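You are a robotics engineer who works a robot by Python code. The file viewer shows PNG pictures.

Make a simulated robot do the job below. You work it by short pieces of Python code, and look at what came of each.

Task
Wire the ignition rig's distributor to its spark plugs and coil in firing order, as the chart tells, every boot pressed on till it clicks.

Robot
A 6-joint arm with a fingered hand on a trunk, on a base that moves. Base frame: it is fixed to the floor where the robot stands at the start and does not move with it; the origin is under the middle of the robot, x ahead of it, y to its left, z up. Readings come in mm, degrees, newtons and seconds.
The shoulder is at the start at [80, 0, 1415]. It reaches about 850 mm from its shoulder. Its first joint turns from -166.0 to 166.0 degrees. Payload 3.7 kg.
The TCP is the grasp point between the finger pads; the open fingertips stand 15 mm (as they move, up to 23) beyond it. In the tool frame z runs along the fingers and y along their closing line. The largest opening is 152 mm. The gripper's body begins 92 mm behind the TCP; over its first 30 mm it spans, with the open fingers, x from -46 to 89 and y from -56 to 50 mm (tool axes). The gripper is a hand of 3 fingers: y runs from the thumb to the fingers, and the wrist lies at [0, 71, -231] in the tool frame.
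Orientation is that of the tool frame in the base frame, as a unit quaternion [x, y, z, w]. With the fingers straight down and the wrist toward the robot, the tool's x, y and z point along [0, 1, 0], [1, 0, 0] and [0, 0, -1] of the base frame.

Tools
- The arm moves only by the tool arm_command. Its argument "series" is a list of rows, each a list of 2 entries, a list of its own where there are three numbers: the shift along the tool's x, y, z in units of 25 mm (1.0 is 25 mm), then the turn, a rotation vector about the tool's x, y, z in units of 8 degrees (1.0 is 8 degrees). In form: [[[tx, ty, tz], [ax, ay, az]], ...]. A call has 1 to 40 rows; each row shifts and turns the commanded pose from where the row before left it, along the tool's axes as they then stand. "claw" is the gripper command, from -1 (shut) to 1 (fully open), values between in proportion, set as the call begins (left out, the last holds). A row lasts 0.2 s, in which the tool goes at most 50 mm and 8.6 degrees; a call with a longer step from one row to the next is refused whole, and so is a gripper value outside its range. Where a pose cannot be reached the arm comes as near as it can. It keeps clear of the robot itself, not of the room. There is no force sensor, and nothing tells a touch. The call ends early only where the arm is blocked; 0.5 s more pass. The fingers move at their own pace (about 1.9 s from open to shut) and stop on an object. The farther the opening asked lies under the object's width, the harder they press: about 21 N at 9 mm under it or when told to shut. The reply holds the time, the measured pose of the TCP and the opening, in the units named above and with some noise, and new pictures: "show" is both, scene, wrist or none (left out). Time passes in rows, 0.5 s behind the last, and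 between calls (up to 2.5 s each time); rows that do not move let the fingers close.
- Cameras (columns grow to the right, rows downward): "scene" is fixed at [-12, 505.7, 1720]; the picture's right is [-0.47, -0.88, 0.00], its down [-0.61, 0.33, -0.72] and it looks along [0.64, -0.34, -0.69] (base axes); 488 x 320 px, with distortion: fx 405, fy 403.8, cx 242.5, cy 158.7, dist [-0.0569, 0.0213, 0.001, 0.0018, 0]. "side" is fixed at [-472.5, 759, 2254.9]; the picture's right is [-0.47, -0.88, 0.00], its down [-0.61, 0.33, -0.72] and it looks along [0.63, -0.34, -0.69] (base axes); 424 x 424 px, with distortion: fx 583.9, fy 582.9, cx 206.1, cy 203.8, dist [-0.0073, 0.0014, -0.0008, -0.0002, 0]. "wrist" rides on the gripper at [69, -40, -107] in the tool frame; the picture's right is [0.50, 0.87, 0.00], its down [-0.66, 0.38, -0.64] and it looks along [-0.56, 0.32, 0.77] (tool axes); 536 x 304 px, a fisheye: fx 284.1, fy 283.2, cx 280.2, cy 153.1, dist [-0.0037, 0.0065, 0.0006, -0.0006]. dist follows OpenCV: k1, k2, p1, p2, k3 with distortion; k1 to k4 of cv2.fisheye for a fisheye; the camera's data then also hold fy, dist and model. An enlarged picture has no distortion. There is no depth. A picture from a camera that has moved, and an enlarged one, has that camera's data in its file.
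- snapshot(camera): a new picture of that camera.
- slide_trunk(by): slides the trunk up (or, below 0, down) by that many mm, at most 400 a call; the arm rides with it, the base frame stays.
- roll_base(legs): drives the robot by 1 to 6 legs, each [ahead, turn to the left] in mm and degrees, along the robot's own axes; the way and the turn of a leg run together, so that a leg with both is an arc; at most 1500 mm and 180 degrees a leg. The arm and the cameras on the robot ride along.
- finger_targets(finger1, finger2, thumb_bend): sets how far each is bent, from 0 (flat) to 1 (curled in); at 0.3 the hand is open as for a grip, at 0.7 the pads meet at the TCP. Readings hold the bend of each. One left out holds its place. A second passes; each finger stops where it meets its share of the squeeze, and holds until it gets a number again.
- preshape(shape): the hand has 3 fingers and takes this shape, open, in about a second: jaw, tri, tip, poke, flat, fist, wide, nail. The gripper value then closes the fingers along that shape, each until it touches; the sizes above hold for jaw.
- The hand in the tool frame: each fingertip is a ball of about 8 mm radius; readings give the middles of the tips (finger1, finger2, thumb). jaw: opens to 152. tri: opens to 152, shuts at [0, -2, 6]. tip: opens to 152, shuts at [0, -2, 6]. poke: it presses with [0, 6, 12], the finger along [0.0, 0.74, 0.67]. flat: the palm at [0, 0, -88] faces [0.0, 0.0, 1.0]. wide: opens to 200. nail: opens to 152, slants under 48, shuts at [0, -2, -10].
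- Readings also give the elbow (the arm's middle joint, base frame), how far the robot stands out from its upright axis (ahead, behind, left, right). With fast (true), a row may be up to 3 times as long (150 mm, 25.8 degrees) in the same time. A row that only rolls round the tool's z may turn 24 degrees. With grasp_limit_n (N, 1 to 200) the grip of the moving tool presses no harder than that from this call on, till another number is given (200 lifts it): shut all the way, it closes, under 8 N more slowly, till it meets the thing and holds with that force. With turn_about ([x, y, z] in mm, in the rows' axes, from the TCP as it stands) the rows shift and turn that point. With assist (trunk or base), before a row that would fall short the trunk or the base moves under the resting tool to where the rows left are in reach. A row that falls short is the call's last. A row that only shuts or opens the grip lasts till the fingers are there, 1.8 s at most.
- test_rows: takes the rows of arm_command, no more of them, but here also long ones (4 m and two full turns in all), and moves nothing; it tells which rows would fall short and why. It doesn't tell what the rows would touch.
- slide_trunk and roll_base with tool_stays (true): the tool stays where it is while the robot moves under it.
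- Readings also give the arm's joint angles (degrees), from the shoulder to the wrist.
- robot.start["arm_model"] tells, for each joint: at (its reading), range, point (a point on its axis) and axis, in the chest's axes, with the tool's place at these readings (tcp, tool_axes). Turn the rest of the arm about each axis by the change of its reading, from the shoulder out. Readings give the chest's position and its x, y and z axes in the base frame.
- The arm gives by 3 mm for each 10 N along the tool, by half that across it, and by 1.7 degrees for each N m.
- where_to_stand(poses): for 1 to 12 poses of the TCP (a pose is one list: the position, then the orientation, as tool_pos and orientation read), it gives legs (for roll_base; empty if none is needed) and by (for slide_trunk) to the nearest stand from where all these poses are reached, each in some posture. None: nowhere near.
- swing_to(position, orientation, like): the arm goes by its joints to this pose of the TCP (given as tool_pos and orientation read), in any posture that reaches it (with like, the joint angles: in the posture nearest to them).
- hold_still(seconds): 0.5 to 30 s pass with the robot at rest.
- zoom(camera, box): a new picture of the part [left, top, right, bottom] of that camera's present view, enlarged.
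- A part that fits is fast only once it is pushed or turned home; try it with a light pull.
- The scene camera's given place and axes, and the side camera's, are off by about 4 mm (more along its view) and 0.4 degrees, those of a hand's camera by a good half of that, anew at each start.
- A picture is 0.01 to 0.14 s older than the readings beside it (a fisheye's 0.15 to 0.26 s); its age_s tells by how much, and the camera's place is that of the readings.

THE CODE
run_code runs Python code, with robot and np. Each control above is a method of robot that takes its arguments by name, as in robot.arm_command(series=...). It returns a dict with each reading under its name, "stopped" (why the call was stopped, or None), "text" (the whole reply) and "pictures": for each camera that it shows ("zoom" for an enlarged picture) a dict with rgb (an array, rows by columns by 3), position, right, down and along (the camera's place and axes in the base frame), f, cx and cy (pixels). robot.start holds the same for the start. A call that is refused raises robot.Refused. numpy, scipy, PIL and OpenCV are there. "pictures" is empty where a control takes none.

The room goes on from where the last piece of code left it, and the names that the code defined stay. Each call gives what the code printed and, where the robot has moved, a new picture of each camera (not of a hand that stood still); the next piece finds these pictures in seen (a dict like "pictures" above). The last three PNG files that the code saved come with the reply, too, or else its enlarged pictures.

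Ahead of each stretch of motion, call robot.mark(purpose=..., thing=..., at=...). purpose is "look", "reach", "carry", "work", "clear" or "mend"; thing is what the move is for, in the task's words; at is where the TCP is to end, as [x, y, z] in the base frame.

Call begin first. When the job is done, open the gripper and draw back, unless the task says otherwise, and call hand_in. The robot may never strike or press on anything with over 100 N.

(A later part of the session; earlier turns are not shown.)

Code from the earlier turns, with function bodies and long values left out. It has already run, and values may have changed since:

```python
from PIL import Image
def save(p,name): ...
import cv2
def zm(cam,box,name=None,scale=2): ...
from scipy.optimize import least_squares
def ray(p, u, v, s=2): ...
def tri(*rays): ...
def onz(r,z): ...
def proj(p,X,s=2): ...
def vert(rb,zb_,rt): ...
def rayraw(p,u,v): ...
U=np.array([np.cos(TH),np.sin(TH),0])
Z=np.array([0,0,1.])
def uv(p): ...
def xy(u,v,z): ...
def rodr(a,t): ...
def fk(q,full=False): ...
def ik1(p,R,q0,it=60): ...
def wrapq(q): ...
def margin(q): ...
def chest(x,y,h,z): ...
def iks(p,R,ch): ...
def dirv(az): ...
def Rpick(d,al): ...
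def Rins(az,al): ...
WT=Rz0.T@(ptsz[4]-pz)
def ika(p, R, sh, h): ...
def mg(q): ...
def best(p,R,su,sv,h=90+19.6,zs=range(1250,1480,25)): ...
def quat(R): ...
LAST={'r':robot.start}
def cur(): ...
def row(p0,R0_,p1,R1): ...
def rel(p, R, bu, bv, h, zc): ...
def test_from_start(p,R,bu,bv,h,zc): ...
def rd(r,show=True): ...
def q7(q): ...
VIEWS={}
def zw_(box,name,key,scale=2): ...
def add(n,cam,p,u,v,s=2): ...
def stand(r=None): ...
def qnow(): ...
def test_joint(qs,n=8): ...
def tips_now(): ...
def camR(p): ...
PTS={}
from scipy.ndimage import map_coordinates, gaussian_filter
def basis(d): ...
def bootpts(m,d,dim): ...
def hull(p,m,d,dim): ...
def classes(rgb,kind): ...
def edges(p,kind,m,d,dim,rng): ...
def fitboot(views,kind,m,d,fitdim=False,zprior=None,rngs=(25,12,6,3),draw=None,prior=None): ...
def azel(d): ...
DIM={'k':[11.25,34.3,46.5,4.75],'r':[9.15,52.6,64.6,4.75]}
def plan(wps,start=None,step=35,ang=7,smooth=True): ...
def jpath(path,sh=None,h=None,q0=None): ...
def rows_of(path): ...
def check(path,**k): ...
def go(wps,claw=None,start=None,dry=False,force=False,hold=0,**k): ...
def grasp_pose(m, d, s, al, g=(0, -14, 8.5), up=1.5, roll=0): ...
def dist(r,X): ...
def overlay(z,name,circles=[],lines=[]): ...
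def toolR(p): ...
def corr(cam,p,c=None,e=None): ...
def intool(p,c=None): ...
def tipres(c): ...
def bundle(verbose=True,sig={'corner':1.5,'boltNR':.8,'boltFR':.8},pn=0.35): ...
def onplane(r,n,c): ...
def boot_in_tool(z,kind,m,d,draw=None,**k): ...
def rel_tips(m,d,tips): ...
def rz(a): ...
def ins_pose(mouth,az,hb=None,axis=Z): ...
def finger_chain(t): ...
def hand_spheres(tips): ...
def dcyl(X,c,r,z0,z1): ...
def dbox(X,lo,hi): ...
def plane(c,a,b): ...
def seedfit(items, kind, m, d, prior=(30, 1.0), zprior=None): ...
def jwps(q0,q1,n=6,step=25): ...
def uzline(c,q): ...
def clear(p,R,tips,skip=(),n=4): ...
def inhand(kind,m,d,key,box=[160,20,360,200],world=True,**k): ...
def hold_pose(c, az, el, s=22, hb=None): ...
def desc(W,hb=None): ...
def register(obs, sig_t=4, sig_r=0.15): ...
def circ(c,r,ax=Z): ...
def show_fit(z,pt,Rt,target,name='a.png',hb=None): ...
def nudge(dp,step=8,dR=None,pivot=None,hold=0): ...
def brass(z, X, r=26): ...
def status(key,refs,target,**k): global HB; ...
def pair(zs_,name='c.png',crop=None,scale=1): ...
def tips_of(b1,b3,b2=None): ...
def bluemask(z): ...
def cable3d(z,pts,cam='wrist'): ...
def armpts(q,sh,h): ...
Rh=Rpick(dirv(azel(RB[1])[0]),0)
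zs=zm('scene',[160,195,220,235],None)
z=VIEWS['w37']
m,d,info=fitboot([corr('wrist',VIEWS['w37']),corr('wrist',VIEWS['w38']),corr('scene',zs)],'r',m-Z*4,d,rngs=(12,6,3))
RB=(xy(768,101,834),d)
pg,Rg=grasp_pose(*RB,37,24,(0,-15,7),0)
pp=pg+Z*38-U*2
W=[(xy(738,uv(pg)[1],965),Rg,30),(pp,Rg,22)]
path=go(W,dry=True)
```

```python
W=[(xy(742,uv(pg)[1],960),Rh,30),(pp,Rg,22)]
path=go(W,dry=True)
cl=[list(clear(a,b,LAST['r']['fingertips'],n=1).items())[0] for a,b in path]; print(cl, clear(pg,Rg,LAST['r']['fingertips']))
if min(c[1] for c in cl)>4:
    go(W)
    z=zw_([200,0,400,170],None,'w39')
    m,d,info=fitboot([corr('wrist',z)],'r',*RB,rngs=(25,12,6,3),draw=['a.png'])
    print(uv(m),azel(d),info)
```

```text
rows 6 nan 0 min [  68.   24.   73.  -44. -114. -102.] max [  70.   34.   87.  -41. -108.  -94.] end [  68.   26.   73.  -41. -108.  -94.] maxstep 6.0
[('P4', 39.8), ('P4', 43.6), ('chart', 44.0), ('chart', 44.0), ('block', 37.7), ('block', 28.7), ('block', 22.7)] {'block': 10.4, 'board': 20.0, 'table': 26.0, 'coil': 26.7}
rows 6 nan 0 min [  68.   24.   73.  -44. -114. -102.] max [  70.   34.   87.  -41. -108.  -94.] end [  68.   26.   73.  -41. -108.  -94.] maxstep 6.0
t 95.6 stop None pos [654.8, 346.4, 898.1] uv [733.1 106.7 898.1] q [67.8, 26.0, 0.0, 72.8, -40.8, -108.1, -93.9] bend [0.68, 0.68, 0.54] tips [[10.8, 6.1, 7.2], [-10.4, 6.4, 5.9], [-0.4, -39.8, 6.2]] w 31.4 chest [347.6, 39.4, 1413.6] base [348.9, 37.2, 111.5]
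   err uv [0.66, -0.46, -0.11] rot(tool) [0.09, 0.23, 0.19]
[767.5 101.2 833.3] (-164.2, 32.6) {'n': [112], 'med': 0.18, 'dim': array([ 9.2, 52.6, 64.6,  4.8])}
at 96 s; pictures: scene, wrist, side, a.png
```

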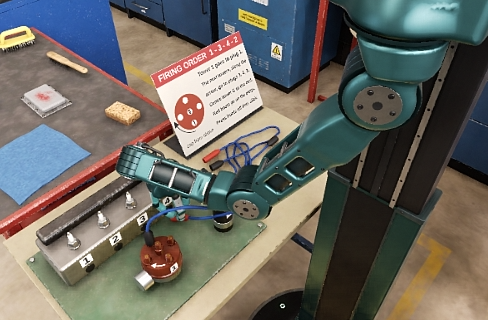

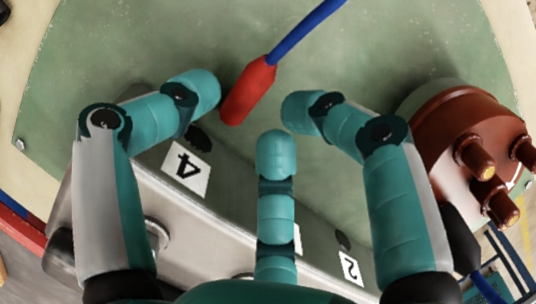

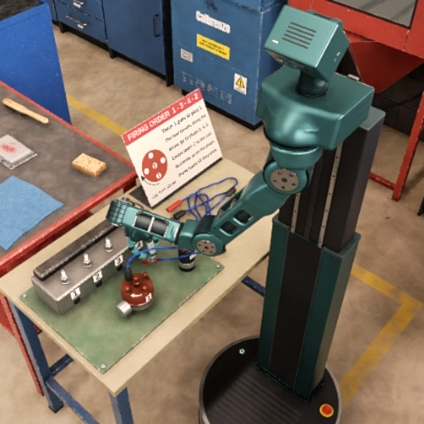

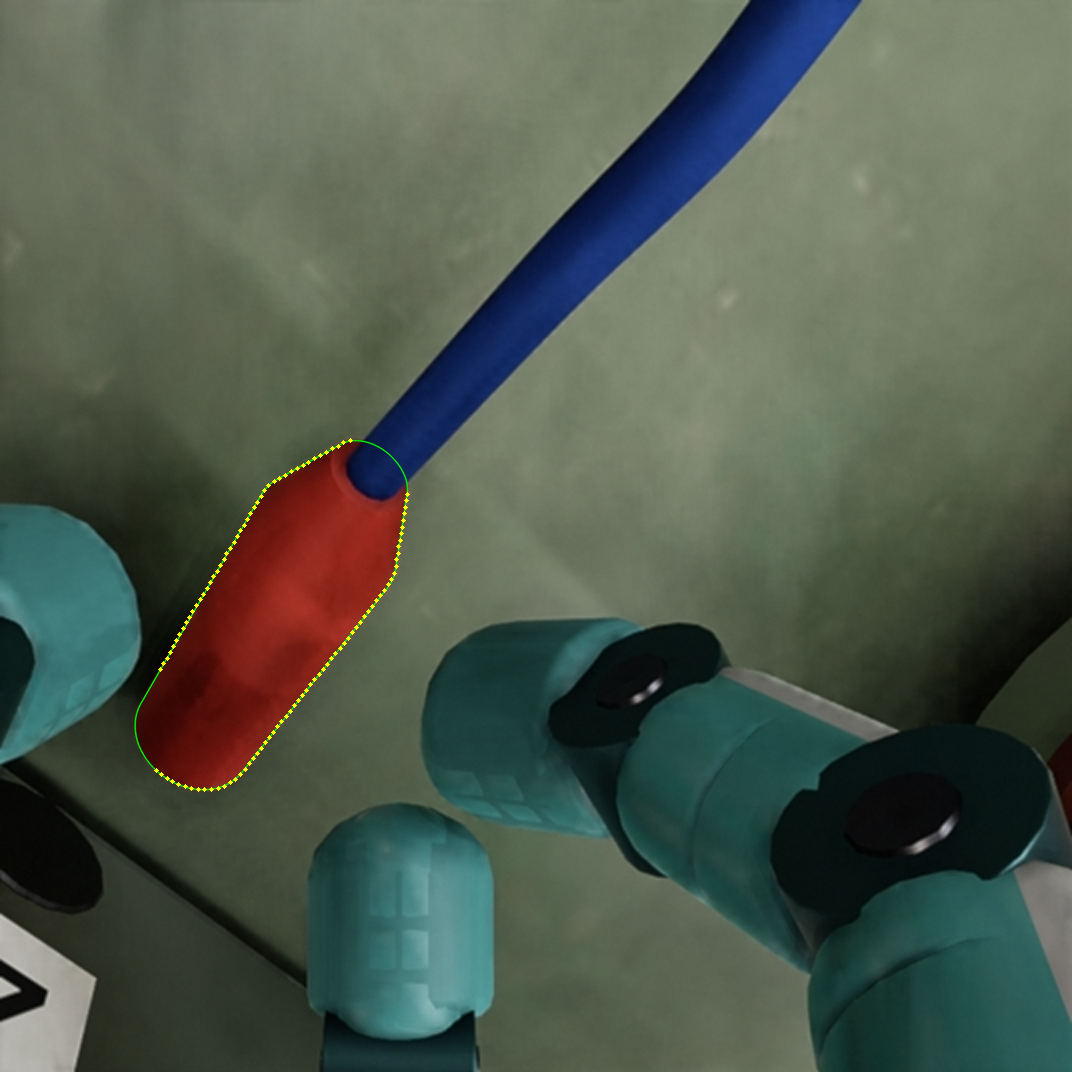

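```python
RB=(m-Z*0.5,d)
pg,Rg=grasp_pose(*RB,36,24,(0,-14,7),0)
print(uv(pg),clear(pg,Rg,LAST['r']['fingertips']))
go([(pg+Z*12+Rg[:,1]*1.5,Rg,15),(pg,Rg,8)])
mt,dt=inhand('r',*RB,'w40')
```

```text
[735.5 106.7 859.1] {'block': 8.5, 'board': 18.7, 'table': 24.7, 'coil': 29.3}
rows 4 nan 0 min [  68.   26.   61.  -41. -108.  -94.] max [  68.   28.   73.  -39. -101.  -88.] end [  68.   28.   61.  -39. -101.  -88.] maxstep 4.0
t 96.8 stop None pos [655.9, 346.9, 859.0] uv [734.3 106.8 859. ] q [67.9, 27.3, 0.0, 62.1, -39.0, -101.0, -88.5] bend [0.68, 0.68, 0.54] tips [[10.8, 6.1, 7.2], [-10.4, 6.4, 5.9], [-0.4, -39.8, 6.2]] w 31.4 chest [347.8, 39.4, 1413.6] base [348.9, 37.2, 111.5]
   err uv [-1.2, 0.07, -0.08] rot(tool) [-0.18, -0.43, -0.18]
tool mouth [-34.4 -15.1  21.3] dir [0.913, 0.0, -0.408] lean 24.1 yaw 0.0 [87] 0.17 | world [768.2 100.9 833. ] (-163.9, 32.2)
tips (station, distance, depth) [[47.0, 21.9, 5.6], [28.2, 21.9, -4.2], [37.1, 24.7, 0.1]]
at 97 s; pictures: scene, wrist, side, a.png
```

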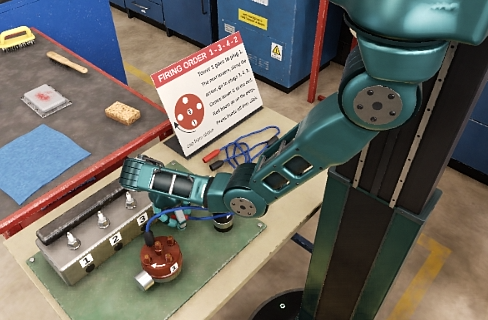

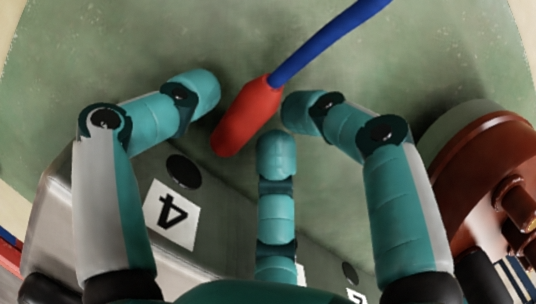

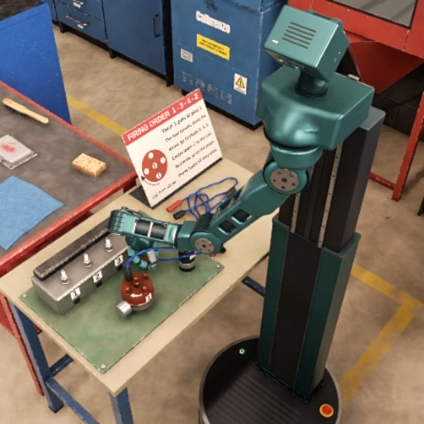

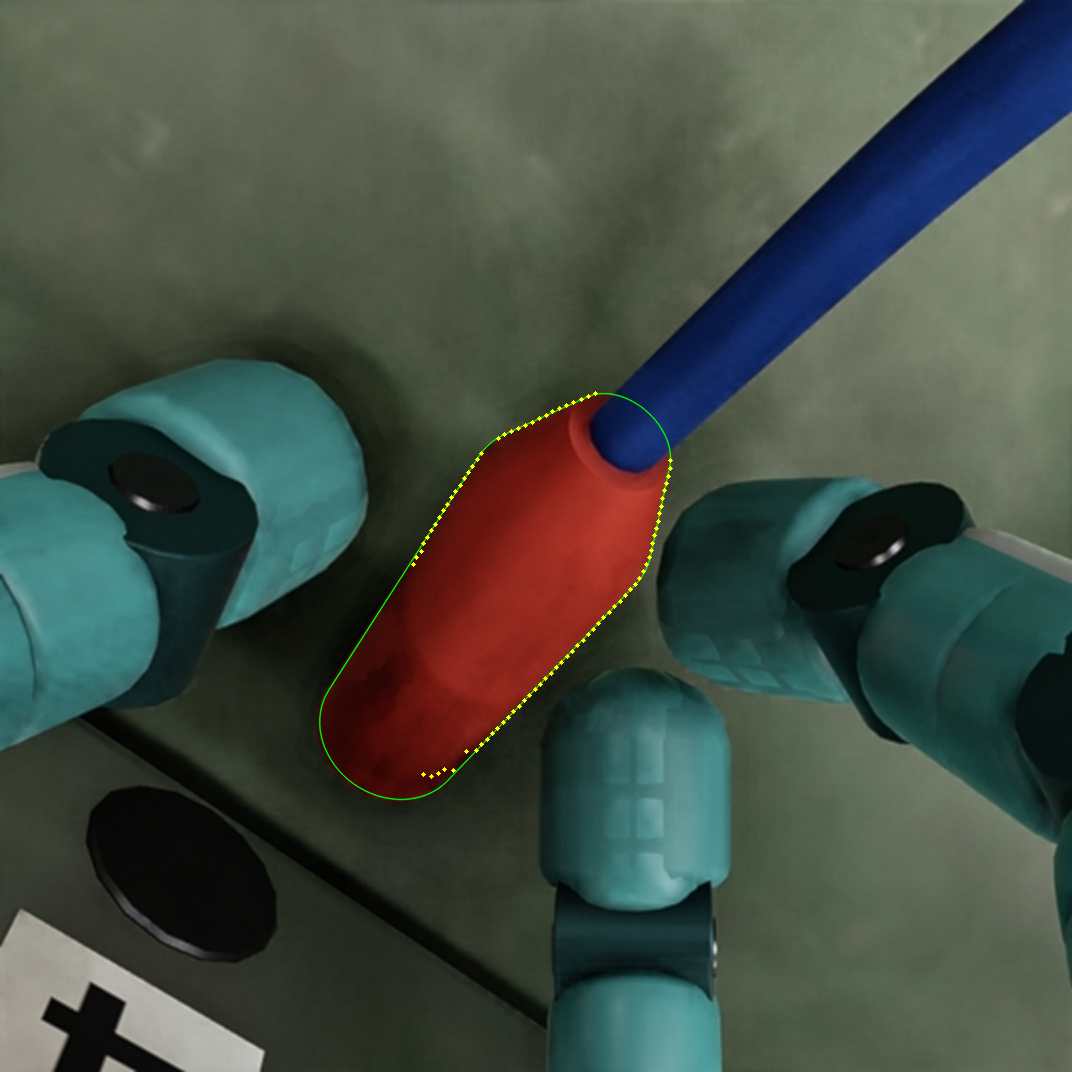

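```python
rd(robot.finger_targets(thumb_bend=0.76))
mt2,dt2=inhand('r',mt+np.array([0,6.5,1]),dt,'w41',world=False)
```

```text
t 98.0 stop None pos [656.1, 347.0, 859.3] uv [734.5 106.8 859.3] q [67.9, 27.2, 0.0, 62.2, -39.1, -101.0, -88.5] bend [0.68, 0.67, 0.66] tips [[11.4, 7.1, 4.5], [-12.5, 6.6, 5.4], [-0.8, -20.2, 7.5]] w 13.9 chest [347.8, 39.4, 1413.6] base [348.9, 37.2, 111.5]
tool mouth [-33.9  -6.9  25.3] dir [0.806, -0.004, -0.593] lean 36.3 yaw -0.3 [38] 0.63 | world [765.2 108.5 829.5] (-163.7, 44.4)
tips (station, distance, depth) [[48.8, 17.4, 10.1], [29.0, 14.0, -3.4], [37.3, 14.2, 5.3]]
at 98 s; pictures: scene, wrist, side, a.png
```

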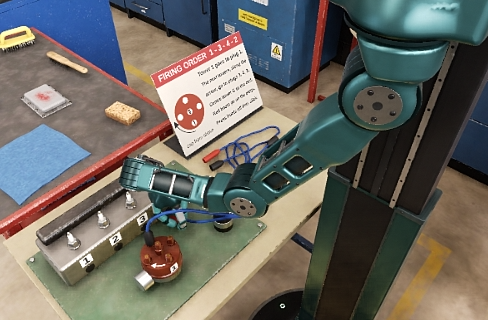

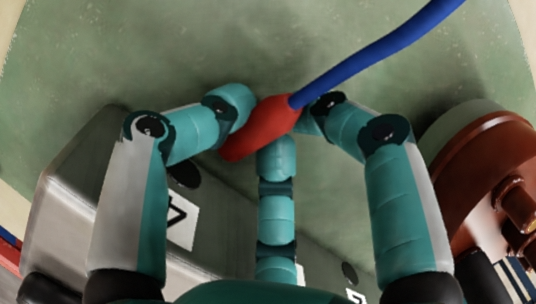

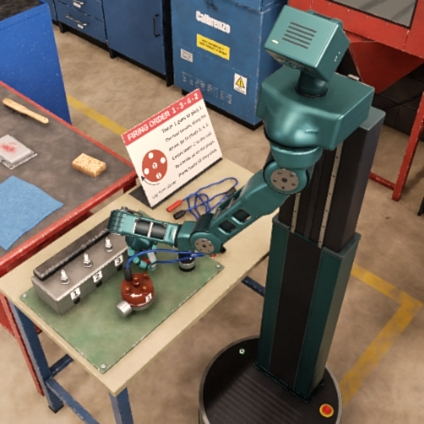

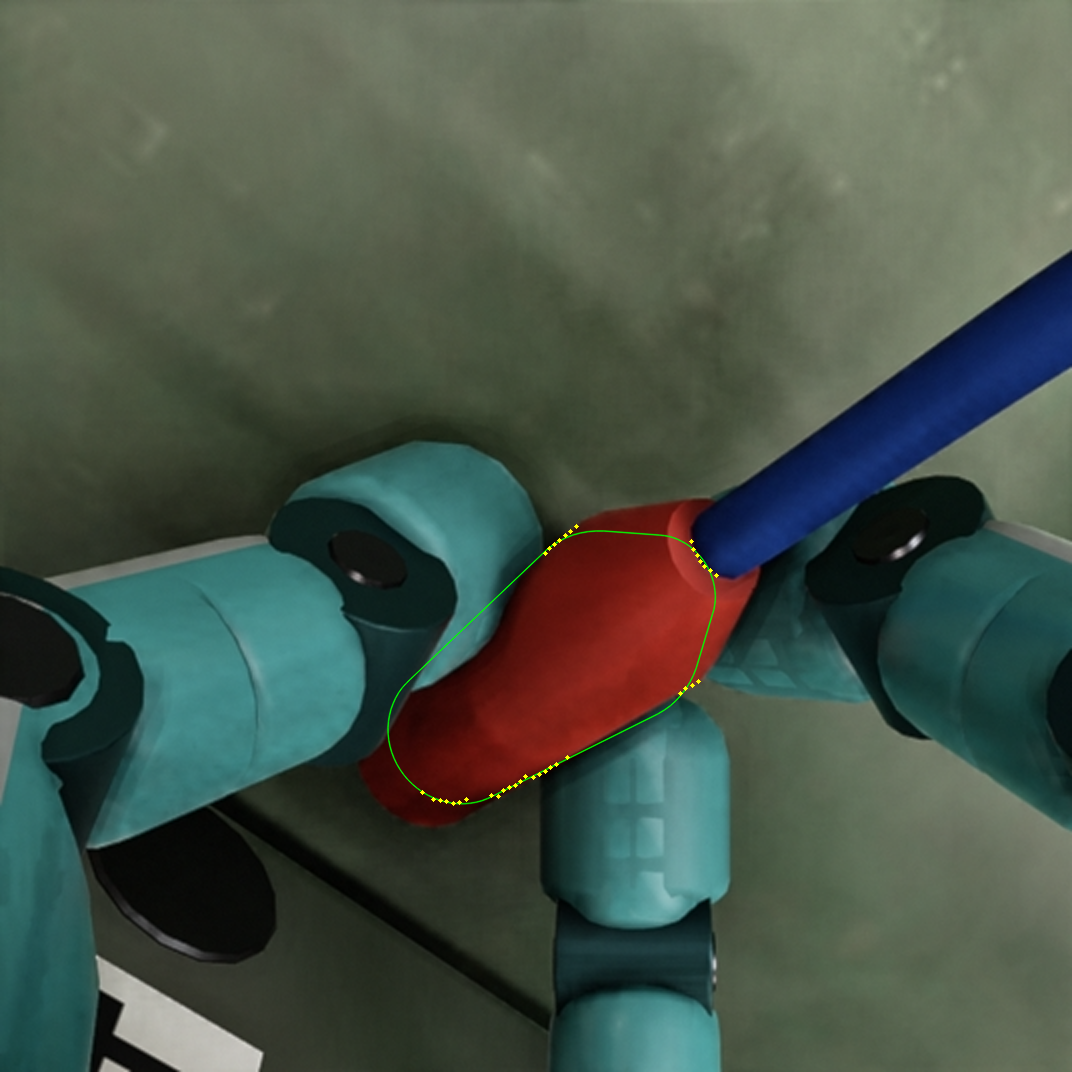

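```python
zt=intool(VIEWS['w41'])
m2,d2,e=seedfit([(zt,[(360,780),(385,812),(430,826),(470,815),(560,762),(690,690),(735,625),(757,575),(700,499),(640,509),(585,522),(545,553)],(714,546),None)],'r',mt+np.array([0,6.5,1]),dt)
print(m2,d2,e,rel_tips(m2,d2,LAST['r']['fingertips']))
```

```text
[-35.6 -10.3  20.3] [ 0.9  0.1 -0.5] 0.67 [[50.5, 14.6, 7.5], [28.9, 14.4, -2.6], [35.7, 14.2, 4.6]]
at 98 s; pictures: none, as the robot has not moved
```

```python
def classes(rgb,kind):
    im=gaussian_filter(np.asarray(rgb,float),(0.7,0.7,0)); r,g,b=im[...,0],im[...,1],im[...,2]; mx=im.max(2); mn=im.min(2)
    teal=((g-r)>0.22*mx)&((b-r)>0.14*mx)&(b<g*1.25)&(mx>14)
    blue=(b>r*1.35+8)&(b>g*1.25+4)
    if kind=='r': ins=((r-g)>0.46*r)&((r-b)>0.4*r)&(r>24)
    else: ins=(mx<105)&((mx-mn)<0.2*mx+5)&~teal
    return im,ins,teal|blue
def edges(p,kind,m,d,dim,rng):
    im,ins,teal=p['_cl'][kind]; P,eq=hull(p,m,d,dim); Q=np.vstack([P,P[:1]]); L=np.r_[0,np.cumsum(np.linalg.norm(np.diff(Q,axis=0),axis=1))]
    s=np.linspace(0,L[-1],140,endpoint=False); X=np.stack([np.interp(s,L,Q[:,0]),np.interp(s,L,Q[:,1])],1)
    N=eq[np.argmax(X@eq[:,:2].T+eq[:,2],1),:2]; t=np.arange(-rng-5,rng+5.01,0.5); out=[]; H,W=ins.shape
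    for x,n in zip(X,N):
        q=x+np.outer(t,n); ok=(q[:,0]>1)&(q[:,1]>1)&(q[:,0]<W-2)&(q[:,1]<H-2)
        if ok.sum()<22: continue
        q=q[ok]; tt=t[ok]; qi=np.round(q).astype(int); a=ins[qi[:,1],qi[:,0]]; tl=teal[qi[:,1],qi[:,0]]
        c=[i for i in range(10,len(tt)-10) if a[i] and not a[i+1] and a[i-8:i].mean()>0.85 and a[i+1:i+9].mean()<0.2]
        if not c: continue
        i=min(c,key=lambda i:abs(tt[i])); one=tl[i+1:i+10].mean()>0.3
        pr=np.stack([map_coordinates(im[...,k],[q[i-6:i+8,1],q[i-6:i+8,0]],order=1) for k in range(3)],1)
        g=np.linalg.norm(np.diff(pr,axis=0),axis=1); j=int(np.argmax(g)); w=g[max(j-2,0):j+3]**2; jj=np.arange(len(g))[max(j-2,0):j+3]
        if g[j]<1.2: continue
        out.append(np.r_[x+n*(tt[i-6]+0.5*((w@jj)/w.sum()+0.5)),one])
    return np.array(out).reshape(-1,3)
def fitboot(views,kind,m,d,fitdim=False,zprior=None,rngs=(25,12,6,3),draw=None,prior=None):
    dim=np.array(DIM[kind]); d=np.array(d,float)/np.linalg.norm(d); m=np.array(m,float); m0,d0=m.copy(),d.copy()
    for p in views: p['_cl']={kind:classes(p['rgb'],kind)}
    for rng in rngs:
        E=[edges(p,kind,m,d,dim,rng) for p in views]; a,b=basis(d)
        def un(x):
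            dd=d+a*x[3]/30+b*x[4]/30; dd/=np.linalg.norm(dd); return m+x[:3]+(d-dd)*dim[2]/2,dd,(dim+x[5:9] if fitdim else dim)
        def res(x):
            mm,dd,di=un(x); o=[]
            for p,e in zip(views,E):
                if len(e):
                    eq=hull(p,mm,dd,di)[1]; r=(e[:,:2]@eq[:,:2].T+eq[:,2]).max(1); r=np.where((e[:,2]>0)&(r<0),r*(0.05 if rng>5 else 0.0),r); o.append(r/p.get('sig',1.0))
            if zprior is not None: o.append([(mm[2]+dd[2]*di[2]/2-zprior[0])/zprior[1]*3,dd[2]/zprior[2]*3])
            if prior is not None: o.append((mm+dd*di[2]/2-m0-d0*di[2]/2)/prior[0]); o.append((dd-d0)/prior[1])
            o.append(x*0.02); return np.concatenate(o)
        s=least_squares(res,np.zeros(9 if fitdim else 5),loss='cauchy',f_scale=max(0.7,rng/6),diff_step=None,max_nfev=40); m,d,dim=un(s.x)
    rr=s.fun[:sum(len(e) for e in E)]; rr=rr[rr!=0]
    info=dict(n=[(int((e[:,2]==0).sum()),int(e[:,2].sum())) for e in E],med=round(float(np.median(np.abs(rr))),2) if len(rr) else None,dim=dim)
    if draw:
        for p,e,nm in zip(views,E,draw):
            im=cv2.resize(np.asarray(p['rgb']).astype(np.uint8),None,fx=2,fy=2,interpolation=cv2.INTER_CUBIC)
            cv2.polylines(im,[np.round((hull(p,m,d,dim)[0]*2+0.5)*8).astype(np.int32)],True,(0,255,0),1,cv2.LINE_AA,3)
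            for x in e: cv2.circle(im,tuple(np.round(x[:2]*2+0.5).astype(int).tolist()),2,(255,0,255) if x[2] else (255,255,0),-1)
            if nm: Image.fromarray(im).save(nm)
    return m,d,info
mt2,dt2=inhand('r',m2,d2,'w41',world=False,rngs=(8,5,3))
HB={'m':mt2,'d':dt2,'kind':'r'}
```

```text
tool mouth [-35.4 -10.6  20.4] dir [0.888, 0.102, -0.448] lean 26.6 yaw 6.6 [(60, 35)] 0.15 | world [768.3 105.5 834.1] (-171.1, 34.6)
tips (station, distance, depth) [[50.5, 14.4, 6.9], [28.8, 14.7, -3.1], [35.5, 13.9, 4.1]]
at 98 s; pictures: a.png
```

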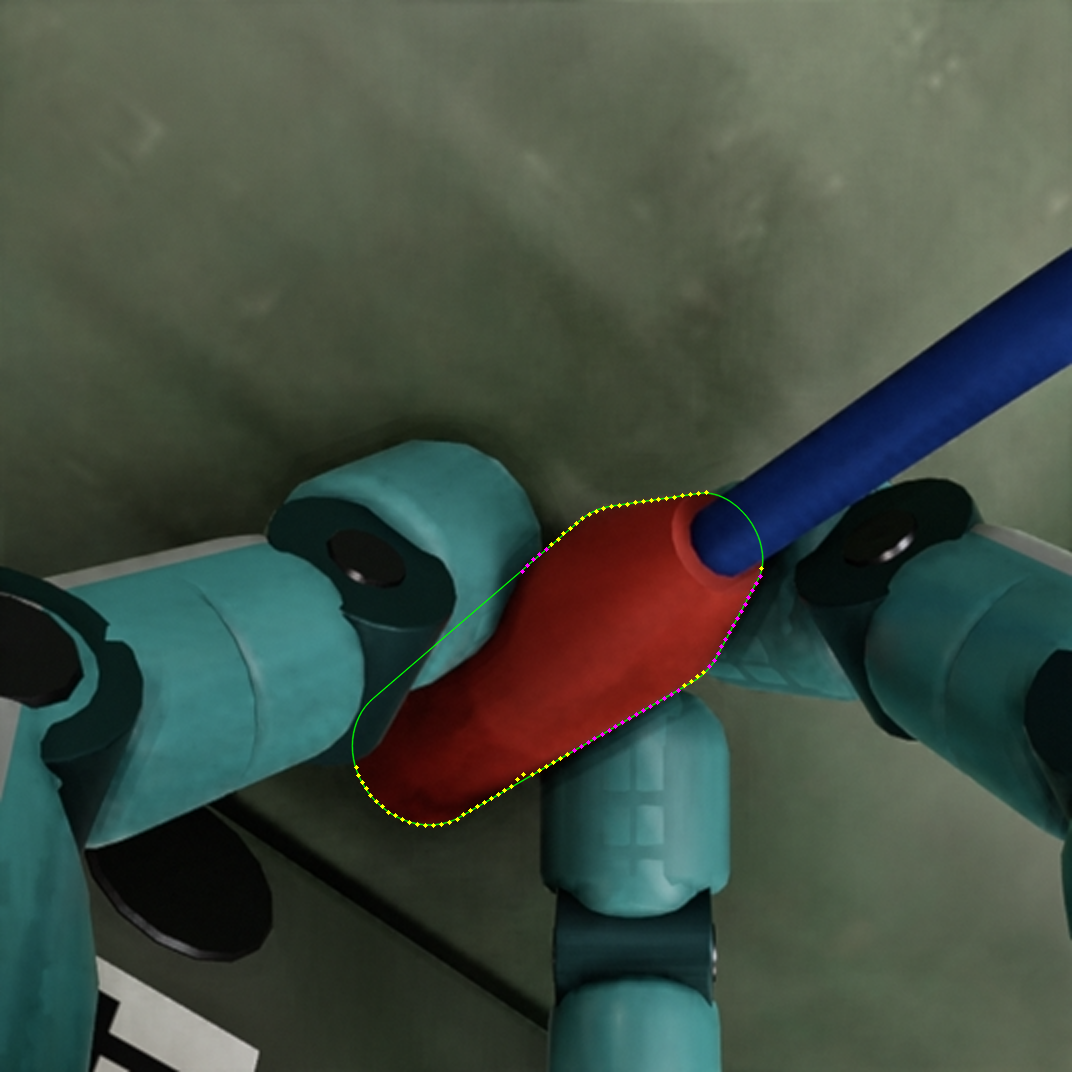

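```python
sh,h=stand()
for az in (-15,0,15,30):
    pi_,Ri=ins_pose(PTS['P4']-Z*36,az); print(az,ika(pi_,Ri,sh,h)[0].round(),clear(pi_,Ri,LAST['r']['fingertips'],skip=('P4',)))
for az,el,c in ((180,32,(740,100,930)),(165,30,(750,95,980)),(140,35,(770,90,1010)),(110,45,(790,85,1025)),(80,55,(810,85,1030)),(50,70,(822,88,1028)),(25,82,(830,92,1022)),(10,90,(832,92.7,1016))):
    p_,R_=hold_pose(xy(*c),az,el,36); q=ika(p_,R_,sh,h); print(az,el,q[0].round() if q else None,clear(p_,R_,LAST['r']['fingertips'],n=2))
```

```text
-15 [ 78.  -2. 100.  24. -35.  77.] {'P4hex': 13.9, 'block': 27.0, 'P3': 31.3, 'cover': 35.7}
0 [ 89.  -2. 100.  50. -52.  47.] {'P4hex': 13.9, 'block': 27.0, 'cover': 38.5, 'P3': 41.7}
15 [ 98.   3.  94.  61. -71.  31.] {'P4hex': 13.9, 'block': 27.0, 'cover': 36.9, 'chart': 44.0}
30 [104.  11.  84.  66. -89.  19.] {'P4hex': 13.9, 'block': 27.0, 'cover': 33.6, 'coil': 47.7}
180 32 [  69.   27.   79.  -41. -117.  -91.] {'block': 35.0, 'chart': 44.0}
165 30 [  71.   32.   81.  -43. -129.  -85.] {'chart': 44.0, 'P4': 52.9}
140 35 [  77.   43.   67.  -32. -141.  -64.] {'chart': 44.0, 'P4': 54.9}
110 45 [  87.   50.   53.    1. -145.  -27.] {'chart': 44.0, 'P4': 58.8}
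80 55 [  95.   46.   60.   36. -141.   11.] {'chart': 44.0, 'P4': 60.3}
50 70 [ 102.   29.   84.   60. -122.   37.] {'chart': 49.0, 'P4': 56.6}
25 82 [101.  12. 102.  60. -95.  45.] {'chart': 44.0, 'P4': 48.2}
10 90 [ 96.   2. 108.  55. -72.  46.] {'P4': 41.0, 'chart': 44.0}
at 98 s; pictures: none, as the robot has not moved
```

```python
def d_of(az,el): return dirv(az)*np.cos(np.radians(el))+Z*np.sin(np.radians(el))
def pose_q(q,st=None):
    sh,h=st or stand(); C=rz(h); c=sh-C@np.array([80,0,0.]); pb,Rb=fk(np.array(q,float)); return c+C@pb,C@Rb
def swing_opt(q0,q1,cs,dn,hb=None,s=None,j5=-110,wd=1.0,ws=1.0,st=None):
    # q0..q1 with n inner knots; boot station follows cs, boot axis near dn, joints smooth
    hb=hb or HB; s=s or (36 if hb['kind']=='r' else 22); n=len(cs); st=st or stand(); g=hb['m']+s*hb['d']
    Q0=np.array([q0+(q1-q0)*t for t in np.linspace(0,1,n+2)[1:-1]])
    def res(x):
        Q=x.reshape(n,6); o=[]
        for q,c,d in zip(Q,cs,dn):
            p,R=pose_q(q,st); o+=[(p+R@g-c)/4,(R@hb['d']-d)*10*wd,[max(0,j5-q[4]),max(0,q[4]-50),max(0,abs(q[5])-166),max(0,q[2]-143),max(0,q[0]-126)]]
        A=np.vstack([q0,Q,q1]); o.append(np.diff(A,2,axis=0).ravel()/6*ws); o.append(np.diff(A,axis=0).ravel()/20*ws)
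        return np.concatenate(o)
    Q=least_squares(res,Q0.ravel()).x.reshape(n,6); W=[]
    for q in list(Q)+[q1]:
        p,R=pose_q(q,st); p2=p; W.append((p,R,25))
        print(q.round(),uv(p+R@g).round(),azel(R@hb['d']),'wrist',uv(p+R@WT).round(),list(clear(p,R,LAST['r']['fingertips'],n=1).items()))
    return W
ph,Rh=ins_pose(PTS['P4']+Z*22,5); q1=ika(ph,Rh,sh,h)[0]
cs=[xy(738,103,905),xy(742,98,950),xy(758,92,990),xy(785,88,1015),xy(812,88,1026),xy(828,92,1025)]
dn=[d_of(-170,38),d_of(-175,45),d_of(175,55),d_of(165,65),d_of(150,75),d_of(150,85)]
W=swing_opt(qnow(),q1,cs,dn)
```

```text
[  92.   22.   79.    4. -111.  -79.] [741. 105. 900.] (-174.4, 33.8) wrist [ 762.    1. 1124.] [('coil', 1.3)]
[ 107.   13.   86.   35. -111.  -59.] [743.  99. 949.] (177.8, 37.2) wrist [ 703.  -95. 1098.] [('can', 8.7)]
[ 111.    8.   91.   55. -108.  -34.] [758.  92. 990.] (172.1, 49.6) wrist [ 666. -115. 1089.] [('coil', 21.0)]
[ 110.    6.   97.   63. -102.   -9.] [ 785.   88. 1015.] (167.0, 62.4) wrist [ 656. -104. 1102.] [('coil', 43.8)]
[106.   5. 102.  64. -92.  14.] [ 812.   88. 1026.] (158.7, 73.7) wrist [ 654.  -77. 1121.] [('chart', 49.0)]
[ 99.   3. 107.  59. -79.  34.] [ 828.   92. 1025.] (147.7, 83.0) wrist [ 648.  -40. 1132.] [('chart', 44.0)]
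[ 92.   1. 110.  50. -66.  52.] [ 832.   93. 1016.] (-134.3, 90.0) wrist [ 635.   -2. 1132.] [('P4', 40.7)]
at 98 s; pictures: none, as the robot has not moved
```

```python
p,R=cur()
pl=p+Z*70+U*4; Rl=rodr(dirv(azel(R@HB['d'])[0]+90),np.radians(6))@R
ql=ika(pl,Rl,sh,h)[0]; print(ql.round(),azel(Rl@HB['d']))
cs=[xy(752,101,965),xy(765,97,998),xy(785,92,1020),xy(808,90,1030),xy(826,92,1027)]
dn=[d_of(-172,35),d_of(180,45),d_of(170,58),d_of(160,72),d_of(150,84)]
W=[(pl,Rl,22)]+swing_opt(ql,q1,cs,dn,j5=-111)
path=go(W,dry=True)
print([list(clear(a,b,LAST['r']['fingertips'],n=1).items())[0] for a,b in path])
print([uv(a+b@HB['m']).round().tolist() for a,b in path])
```

```text
[  67.   23.   84.  -43. -110.  -96.] (-171.1, 28.6)
[  92.   17.   99.    5. -112.  -76.] [757. 103. 958.] (-177.1, 20.7) wrist [ 722.   -2. 1179.] [('coil', 37.1)]
[ 106.   12.   99.   38. -111.  -47.] [764.  98. 998.] (169.8, 32.9) wrist [ 688.  -86. 1145.] [('coil', 47.1)]
[ 109.    8.   99.   57. -105.  -18.] [ 784.   92. 1020.] (163.2, 52.8) wrist [ 666. -100. 1122.] [('chart', 49.0)]
[106.   6. 102.  63. -94.   8.] [ 808.   90. 1030.] (159.0, 69.6) wrist [ 656.  -81. 1123.] [('chart', 49.0)]
[100.   3. 106.  60. -81.  31.] [ 826.   92. 1027.] (150.3, 81.8) wrist [ 648.  -44. 1131.] [('chart', 44.0)]
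[ 92.   1. 110.  50. -66.  52.] [ 832.   93. 1016.] (-134.3, 90.0) wrist [ 635.   -2. 1132.] [('P4', 40.7)]
rows 32 nan 0 min [  67.    1.   62.  -43. -114.  -95.] max [109.  27. 110.  63. -66.  52.] end [ 92.   1. 110.  50. -66.  52.] maxstep 9.0
[('block', 7.1), ('block', 10.4), ('block', 19.7), ('block', 27.1), ('block', 33.5), ('block', 36.2), ('block', 38.2), ('block', 40.9), ('block', 42.1), ('block', 43.0), ('coil', 43.3), ('coil', 38.1), ('coil', 38.1), ('coil', 39.7), ('coil', 42.0), ('chart', 44.0), ('chart', 49.0), ('coil', 48.5), ('coil', 47.4), ('coil', 47.9), ('chart', 49.0), ('chart', 49.0), ('chart', 49.0), ('chart', 49.0), ('chart', 49.0), ('chart', 49.0), ('chart', 49.0), ('chart', 49.0), ('chart', 44.0), ('chart', 44.0), ('chart', 44.0), ('chart', 44.0), ('P4', 40.7)]
[[768.0, 105.0, 834.0], [770.0, 106.0, 856.0], [772.0, 106.0, 879.0], [774.0, 106.0, 898.0], [776.0, 106.0, 910.0], [778.0, 106.0, 916.0], [780.0, 106.0, 921.0], [782.0, 106.0, 926.0], [784.0, 106.0, 930.0], [787.0, 105.0, 935.0], [789.0, 105.0, 940.0], [791.0, 105.0, 945.0], [792.0, 103.0, 950.0], [792.0, 101.0, 955.0], [793.0, 98.0, 960.0], [793.0, 96.0, 965.0], [794.0, 95.0, 970.0], [794.0, 93.0, 975.0], [796.0, 91.0, 979.0], [797.0, 90.0, 982.0], [800.0, 88.0, 984.0], [802.0, 87.0, 987.0], [804.0, 86.0, 989.0], [807.0, 86.0, 991.0], [810.0, 85.0, 993.0], [814.0, 85.0, 994.0], [818.0, 86.0, 995.0], [822.0, 86.0, 995.0], [826.0, 87.0, 993.0], [829.0, 89.0, 991.0], [830.0, 90.0, 988.0], [831.0, 91.0, 984.0], [832.0, 93.0, 980.0]]
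at 98 s; pictures: scene, wrist, side
```

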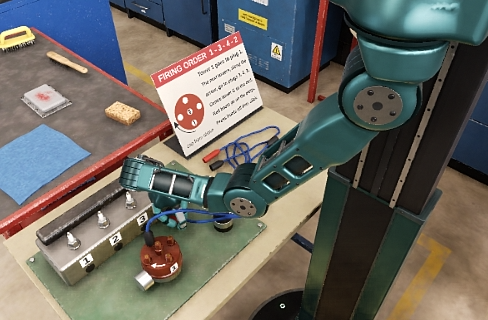

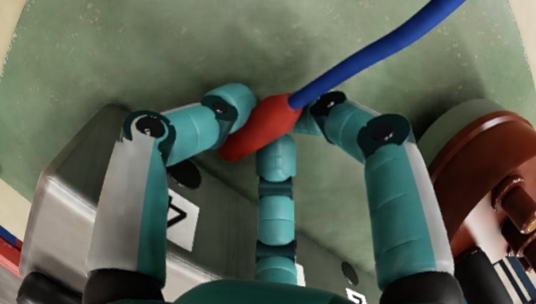

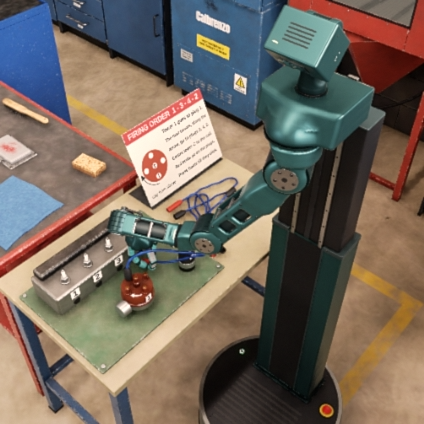

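```python
robot.mark(purpose='carry',thing='red boot to spark plug 4',at=ins_pose(PTS['P4']-Z*32,5)[0].round().tolist())
go(W[:4])
mt2,dt2=inhand('r',HB['m'],HB['d'],'w42',world=False,rngs=(12,8,5,3))
zm('scene',[120,130,330,290],'b.png');
```

```text
rows 22 nan 0 min [  67.    8.   62.  -43. -114.  -95.] max [ 109.   27.   99.   57. -101.  -18.] end [ 109.    8.   99.   57. -105.  -18.] maxstep 8.0
t 103.3 stop None pos [710.0, 345.4, 1028.2] uv [ 784.7   87.2 1028.2] q [109.0, 8.3, 0.0, 98.6, 56.6, -105.2, -17.3] bend [0.68, 0.67, 0.66] tips [[10.6, 6.0, 6.9], [-10.9, 7.0, 7.3], [-0.8, -20.2, 7.5]] w 13.3 chest [347.3, 39.3, 1413.6] base [348.9, 37.2, 111.5]
   err uv [0.33, -0.81, 0.09] rot(tool) [0.24, -0.17, 0.18]
tool mouth [-34.5  -9.9  24. ] dir [0.842, 0.099, -0.53] lean 32.0 yaw 6.7 [(49, 44)] 0.14 | world [808.1  87.4 991.8] (171.3, 51.4)
tips (station, distance, depth) [[48.7, 14.6, 9.5], [30.4, 14.0, -1.6], [36.1, 14.5, 4.0]]
at 103 s; pictures: scene, wrist, side, a.png, b.png
```

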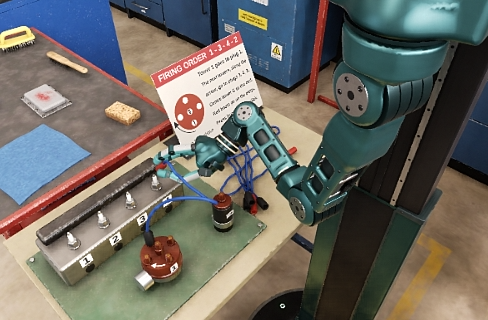

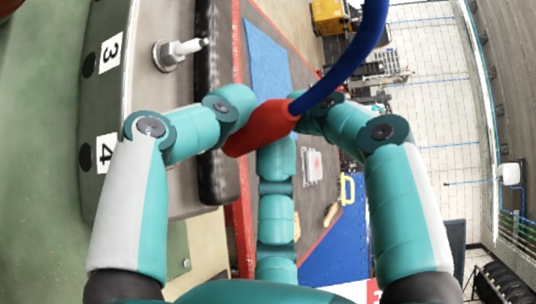

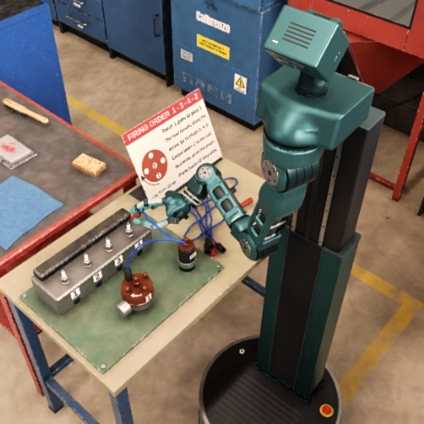

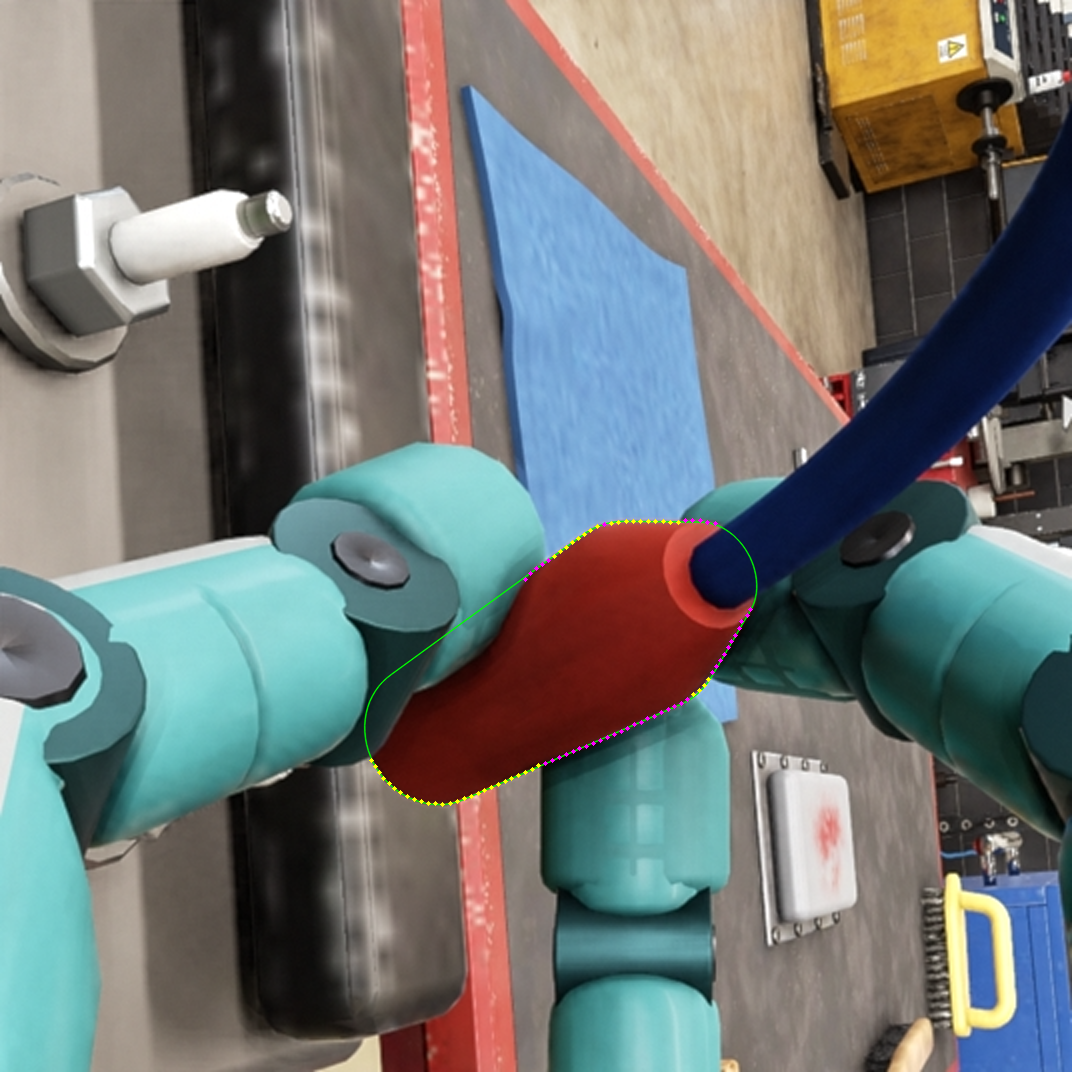

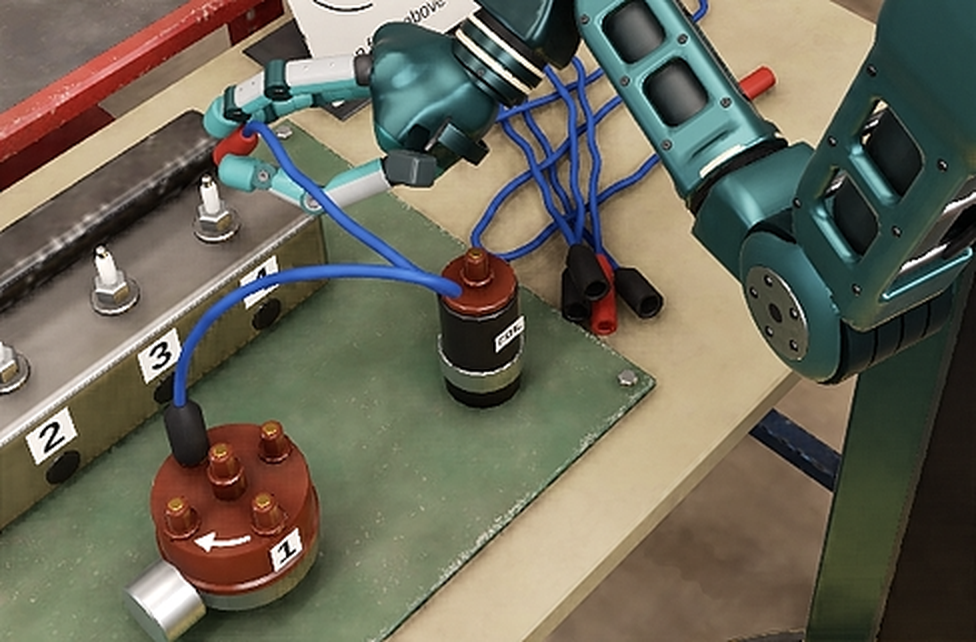

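```python
HB={'m':mt2,'d':dt2,'kind':'r'}
ph,Rh=ins_pose(PTS['P4']+Z*20,10); q1=ika(ph,Rh,sh,h)[0]
cs=[xy(808,90,1028),xy(826,92,1024)]; dn=[d_of(165,68),d_of(160,82)]
W=swing_opt(qnow(),q1,cs,dn,j5=-111)
go(W)
mt2,dt2=inhand('r',HB['m'],HB['d'],'w43',world=False,rngs=(12,8,5,3)); HB={'m':mt2,'d':dt2,'kind':'r'}
zw_([0,0,536,304],'c.png','w43b'); zm('scene',[120,130,330,290],'b.png');
```

```text
[105.   7. 104.  59. -97.   8.] [ 809.   90. 1027.] (161.5, 64.9) wrist [ 661.  -76. 1137.] [('chart', 49.0)]
[100.   6. 106.  57. -87.  32.] [ 826.   92. 1024.] (152.0, 78.3) wrist [ 660.  -46. 1146.] [('chart', 44.0)]
[ 95.   5. 109.  51. -77.  54.] [ 831.   93. 1014.] (-132.9, 90.0) wrist [ 655.  -16. 1149.] [('P4', 41.0)]
rows 9 nan 0 min [  95.    5.   98.   51. -105.  -18.] max [109.   8. 109.  59. -77.  54.] end [ 95.   5. 109.  51. -77.  54.] maxstep 8.0
t 105.6 stop None pos [754.0, 360.6, 1020.5] uv [ 831.3   86.8 1020.5] q [95.0, 4.9, 0.0, 108.7, 51.3, -76.7, 53.6] bend [0.68, 0.64, 0.67] tips [[10.7, 6.2, 6.6], [-16.2, 8.8, 8.0], [-0.2, -14.0, 5.9]] w 7.7 chest [347.8, 39.5, 1413.6] base [348.9, 37.2, 111.5]
   err uv [0.48, 0.06, 0.11] rot(tool) [-0.0, 0.0, 0.16]
tool mouth [-26.7 -12.   32.3] dir [0.515, 0.282, -0.809] lean 54.0 yaw 28.7 [(41, 34)] 0.15 | world [842.2  97.8 979.8] (-140.9, 62.9)
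tips (station, distance, depth) [[45.2, 18.6, 17.7], [30.9, 13.3, -4.2], [34.4, 14.6, 8.1]]
at 106 s; pictures: scene, wrist, side, a.png, c.png, b.png
```

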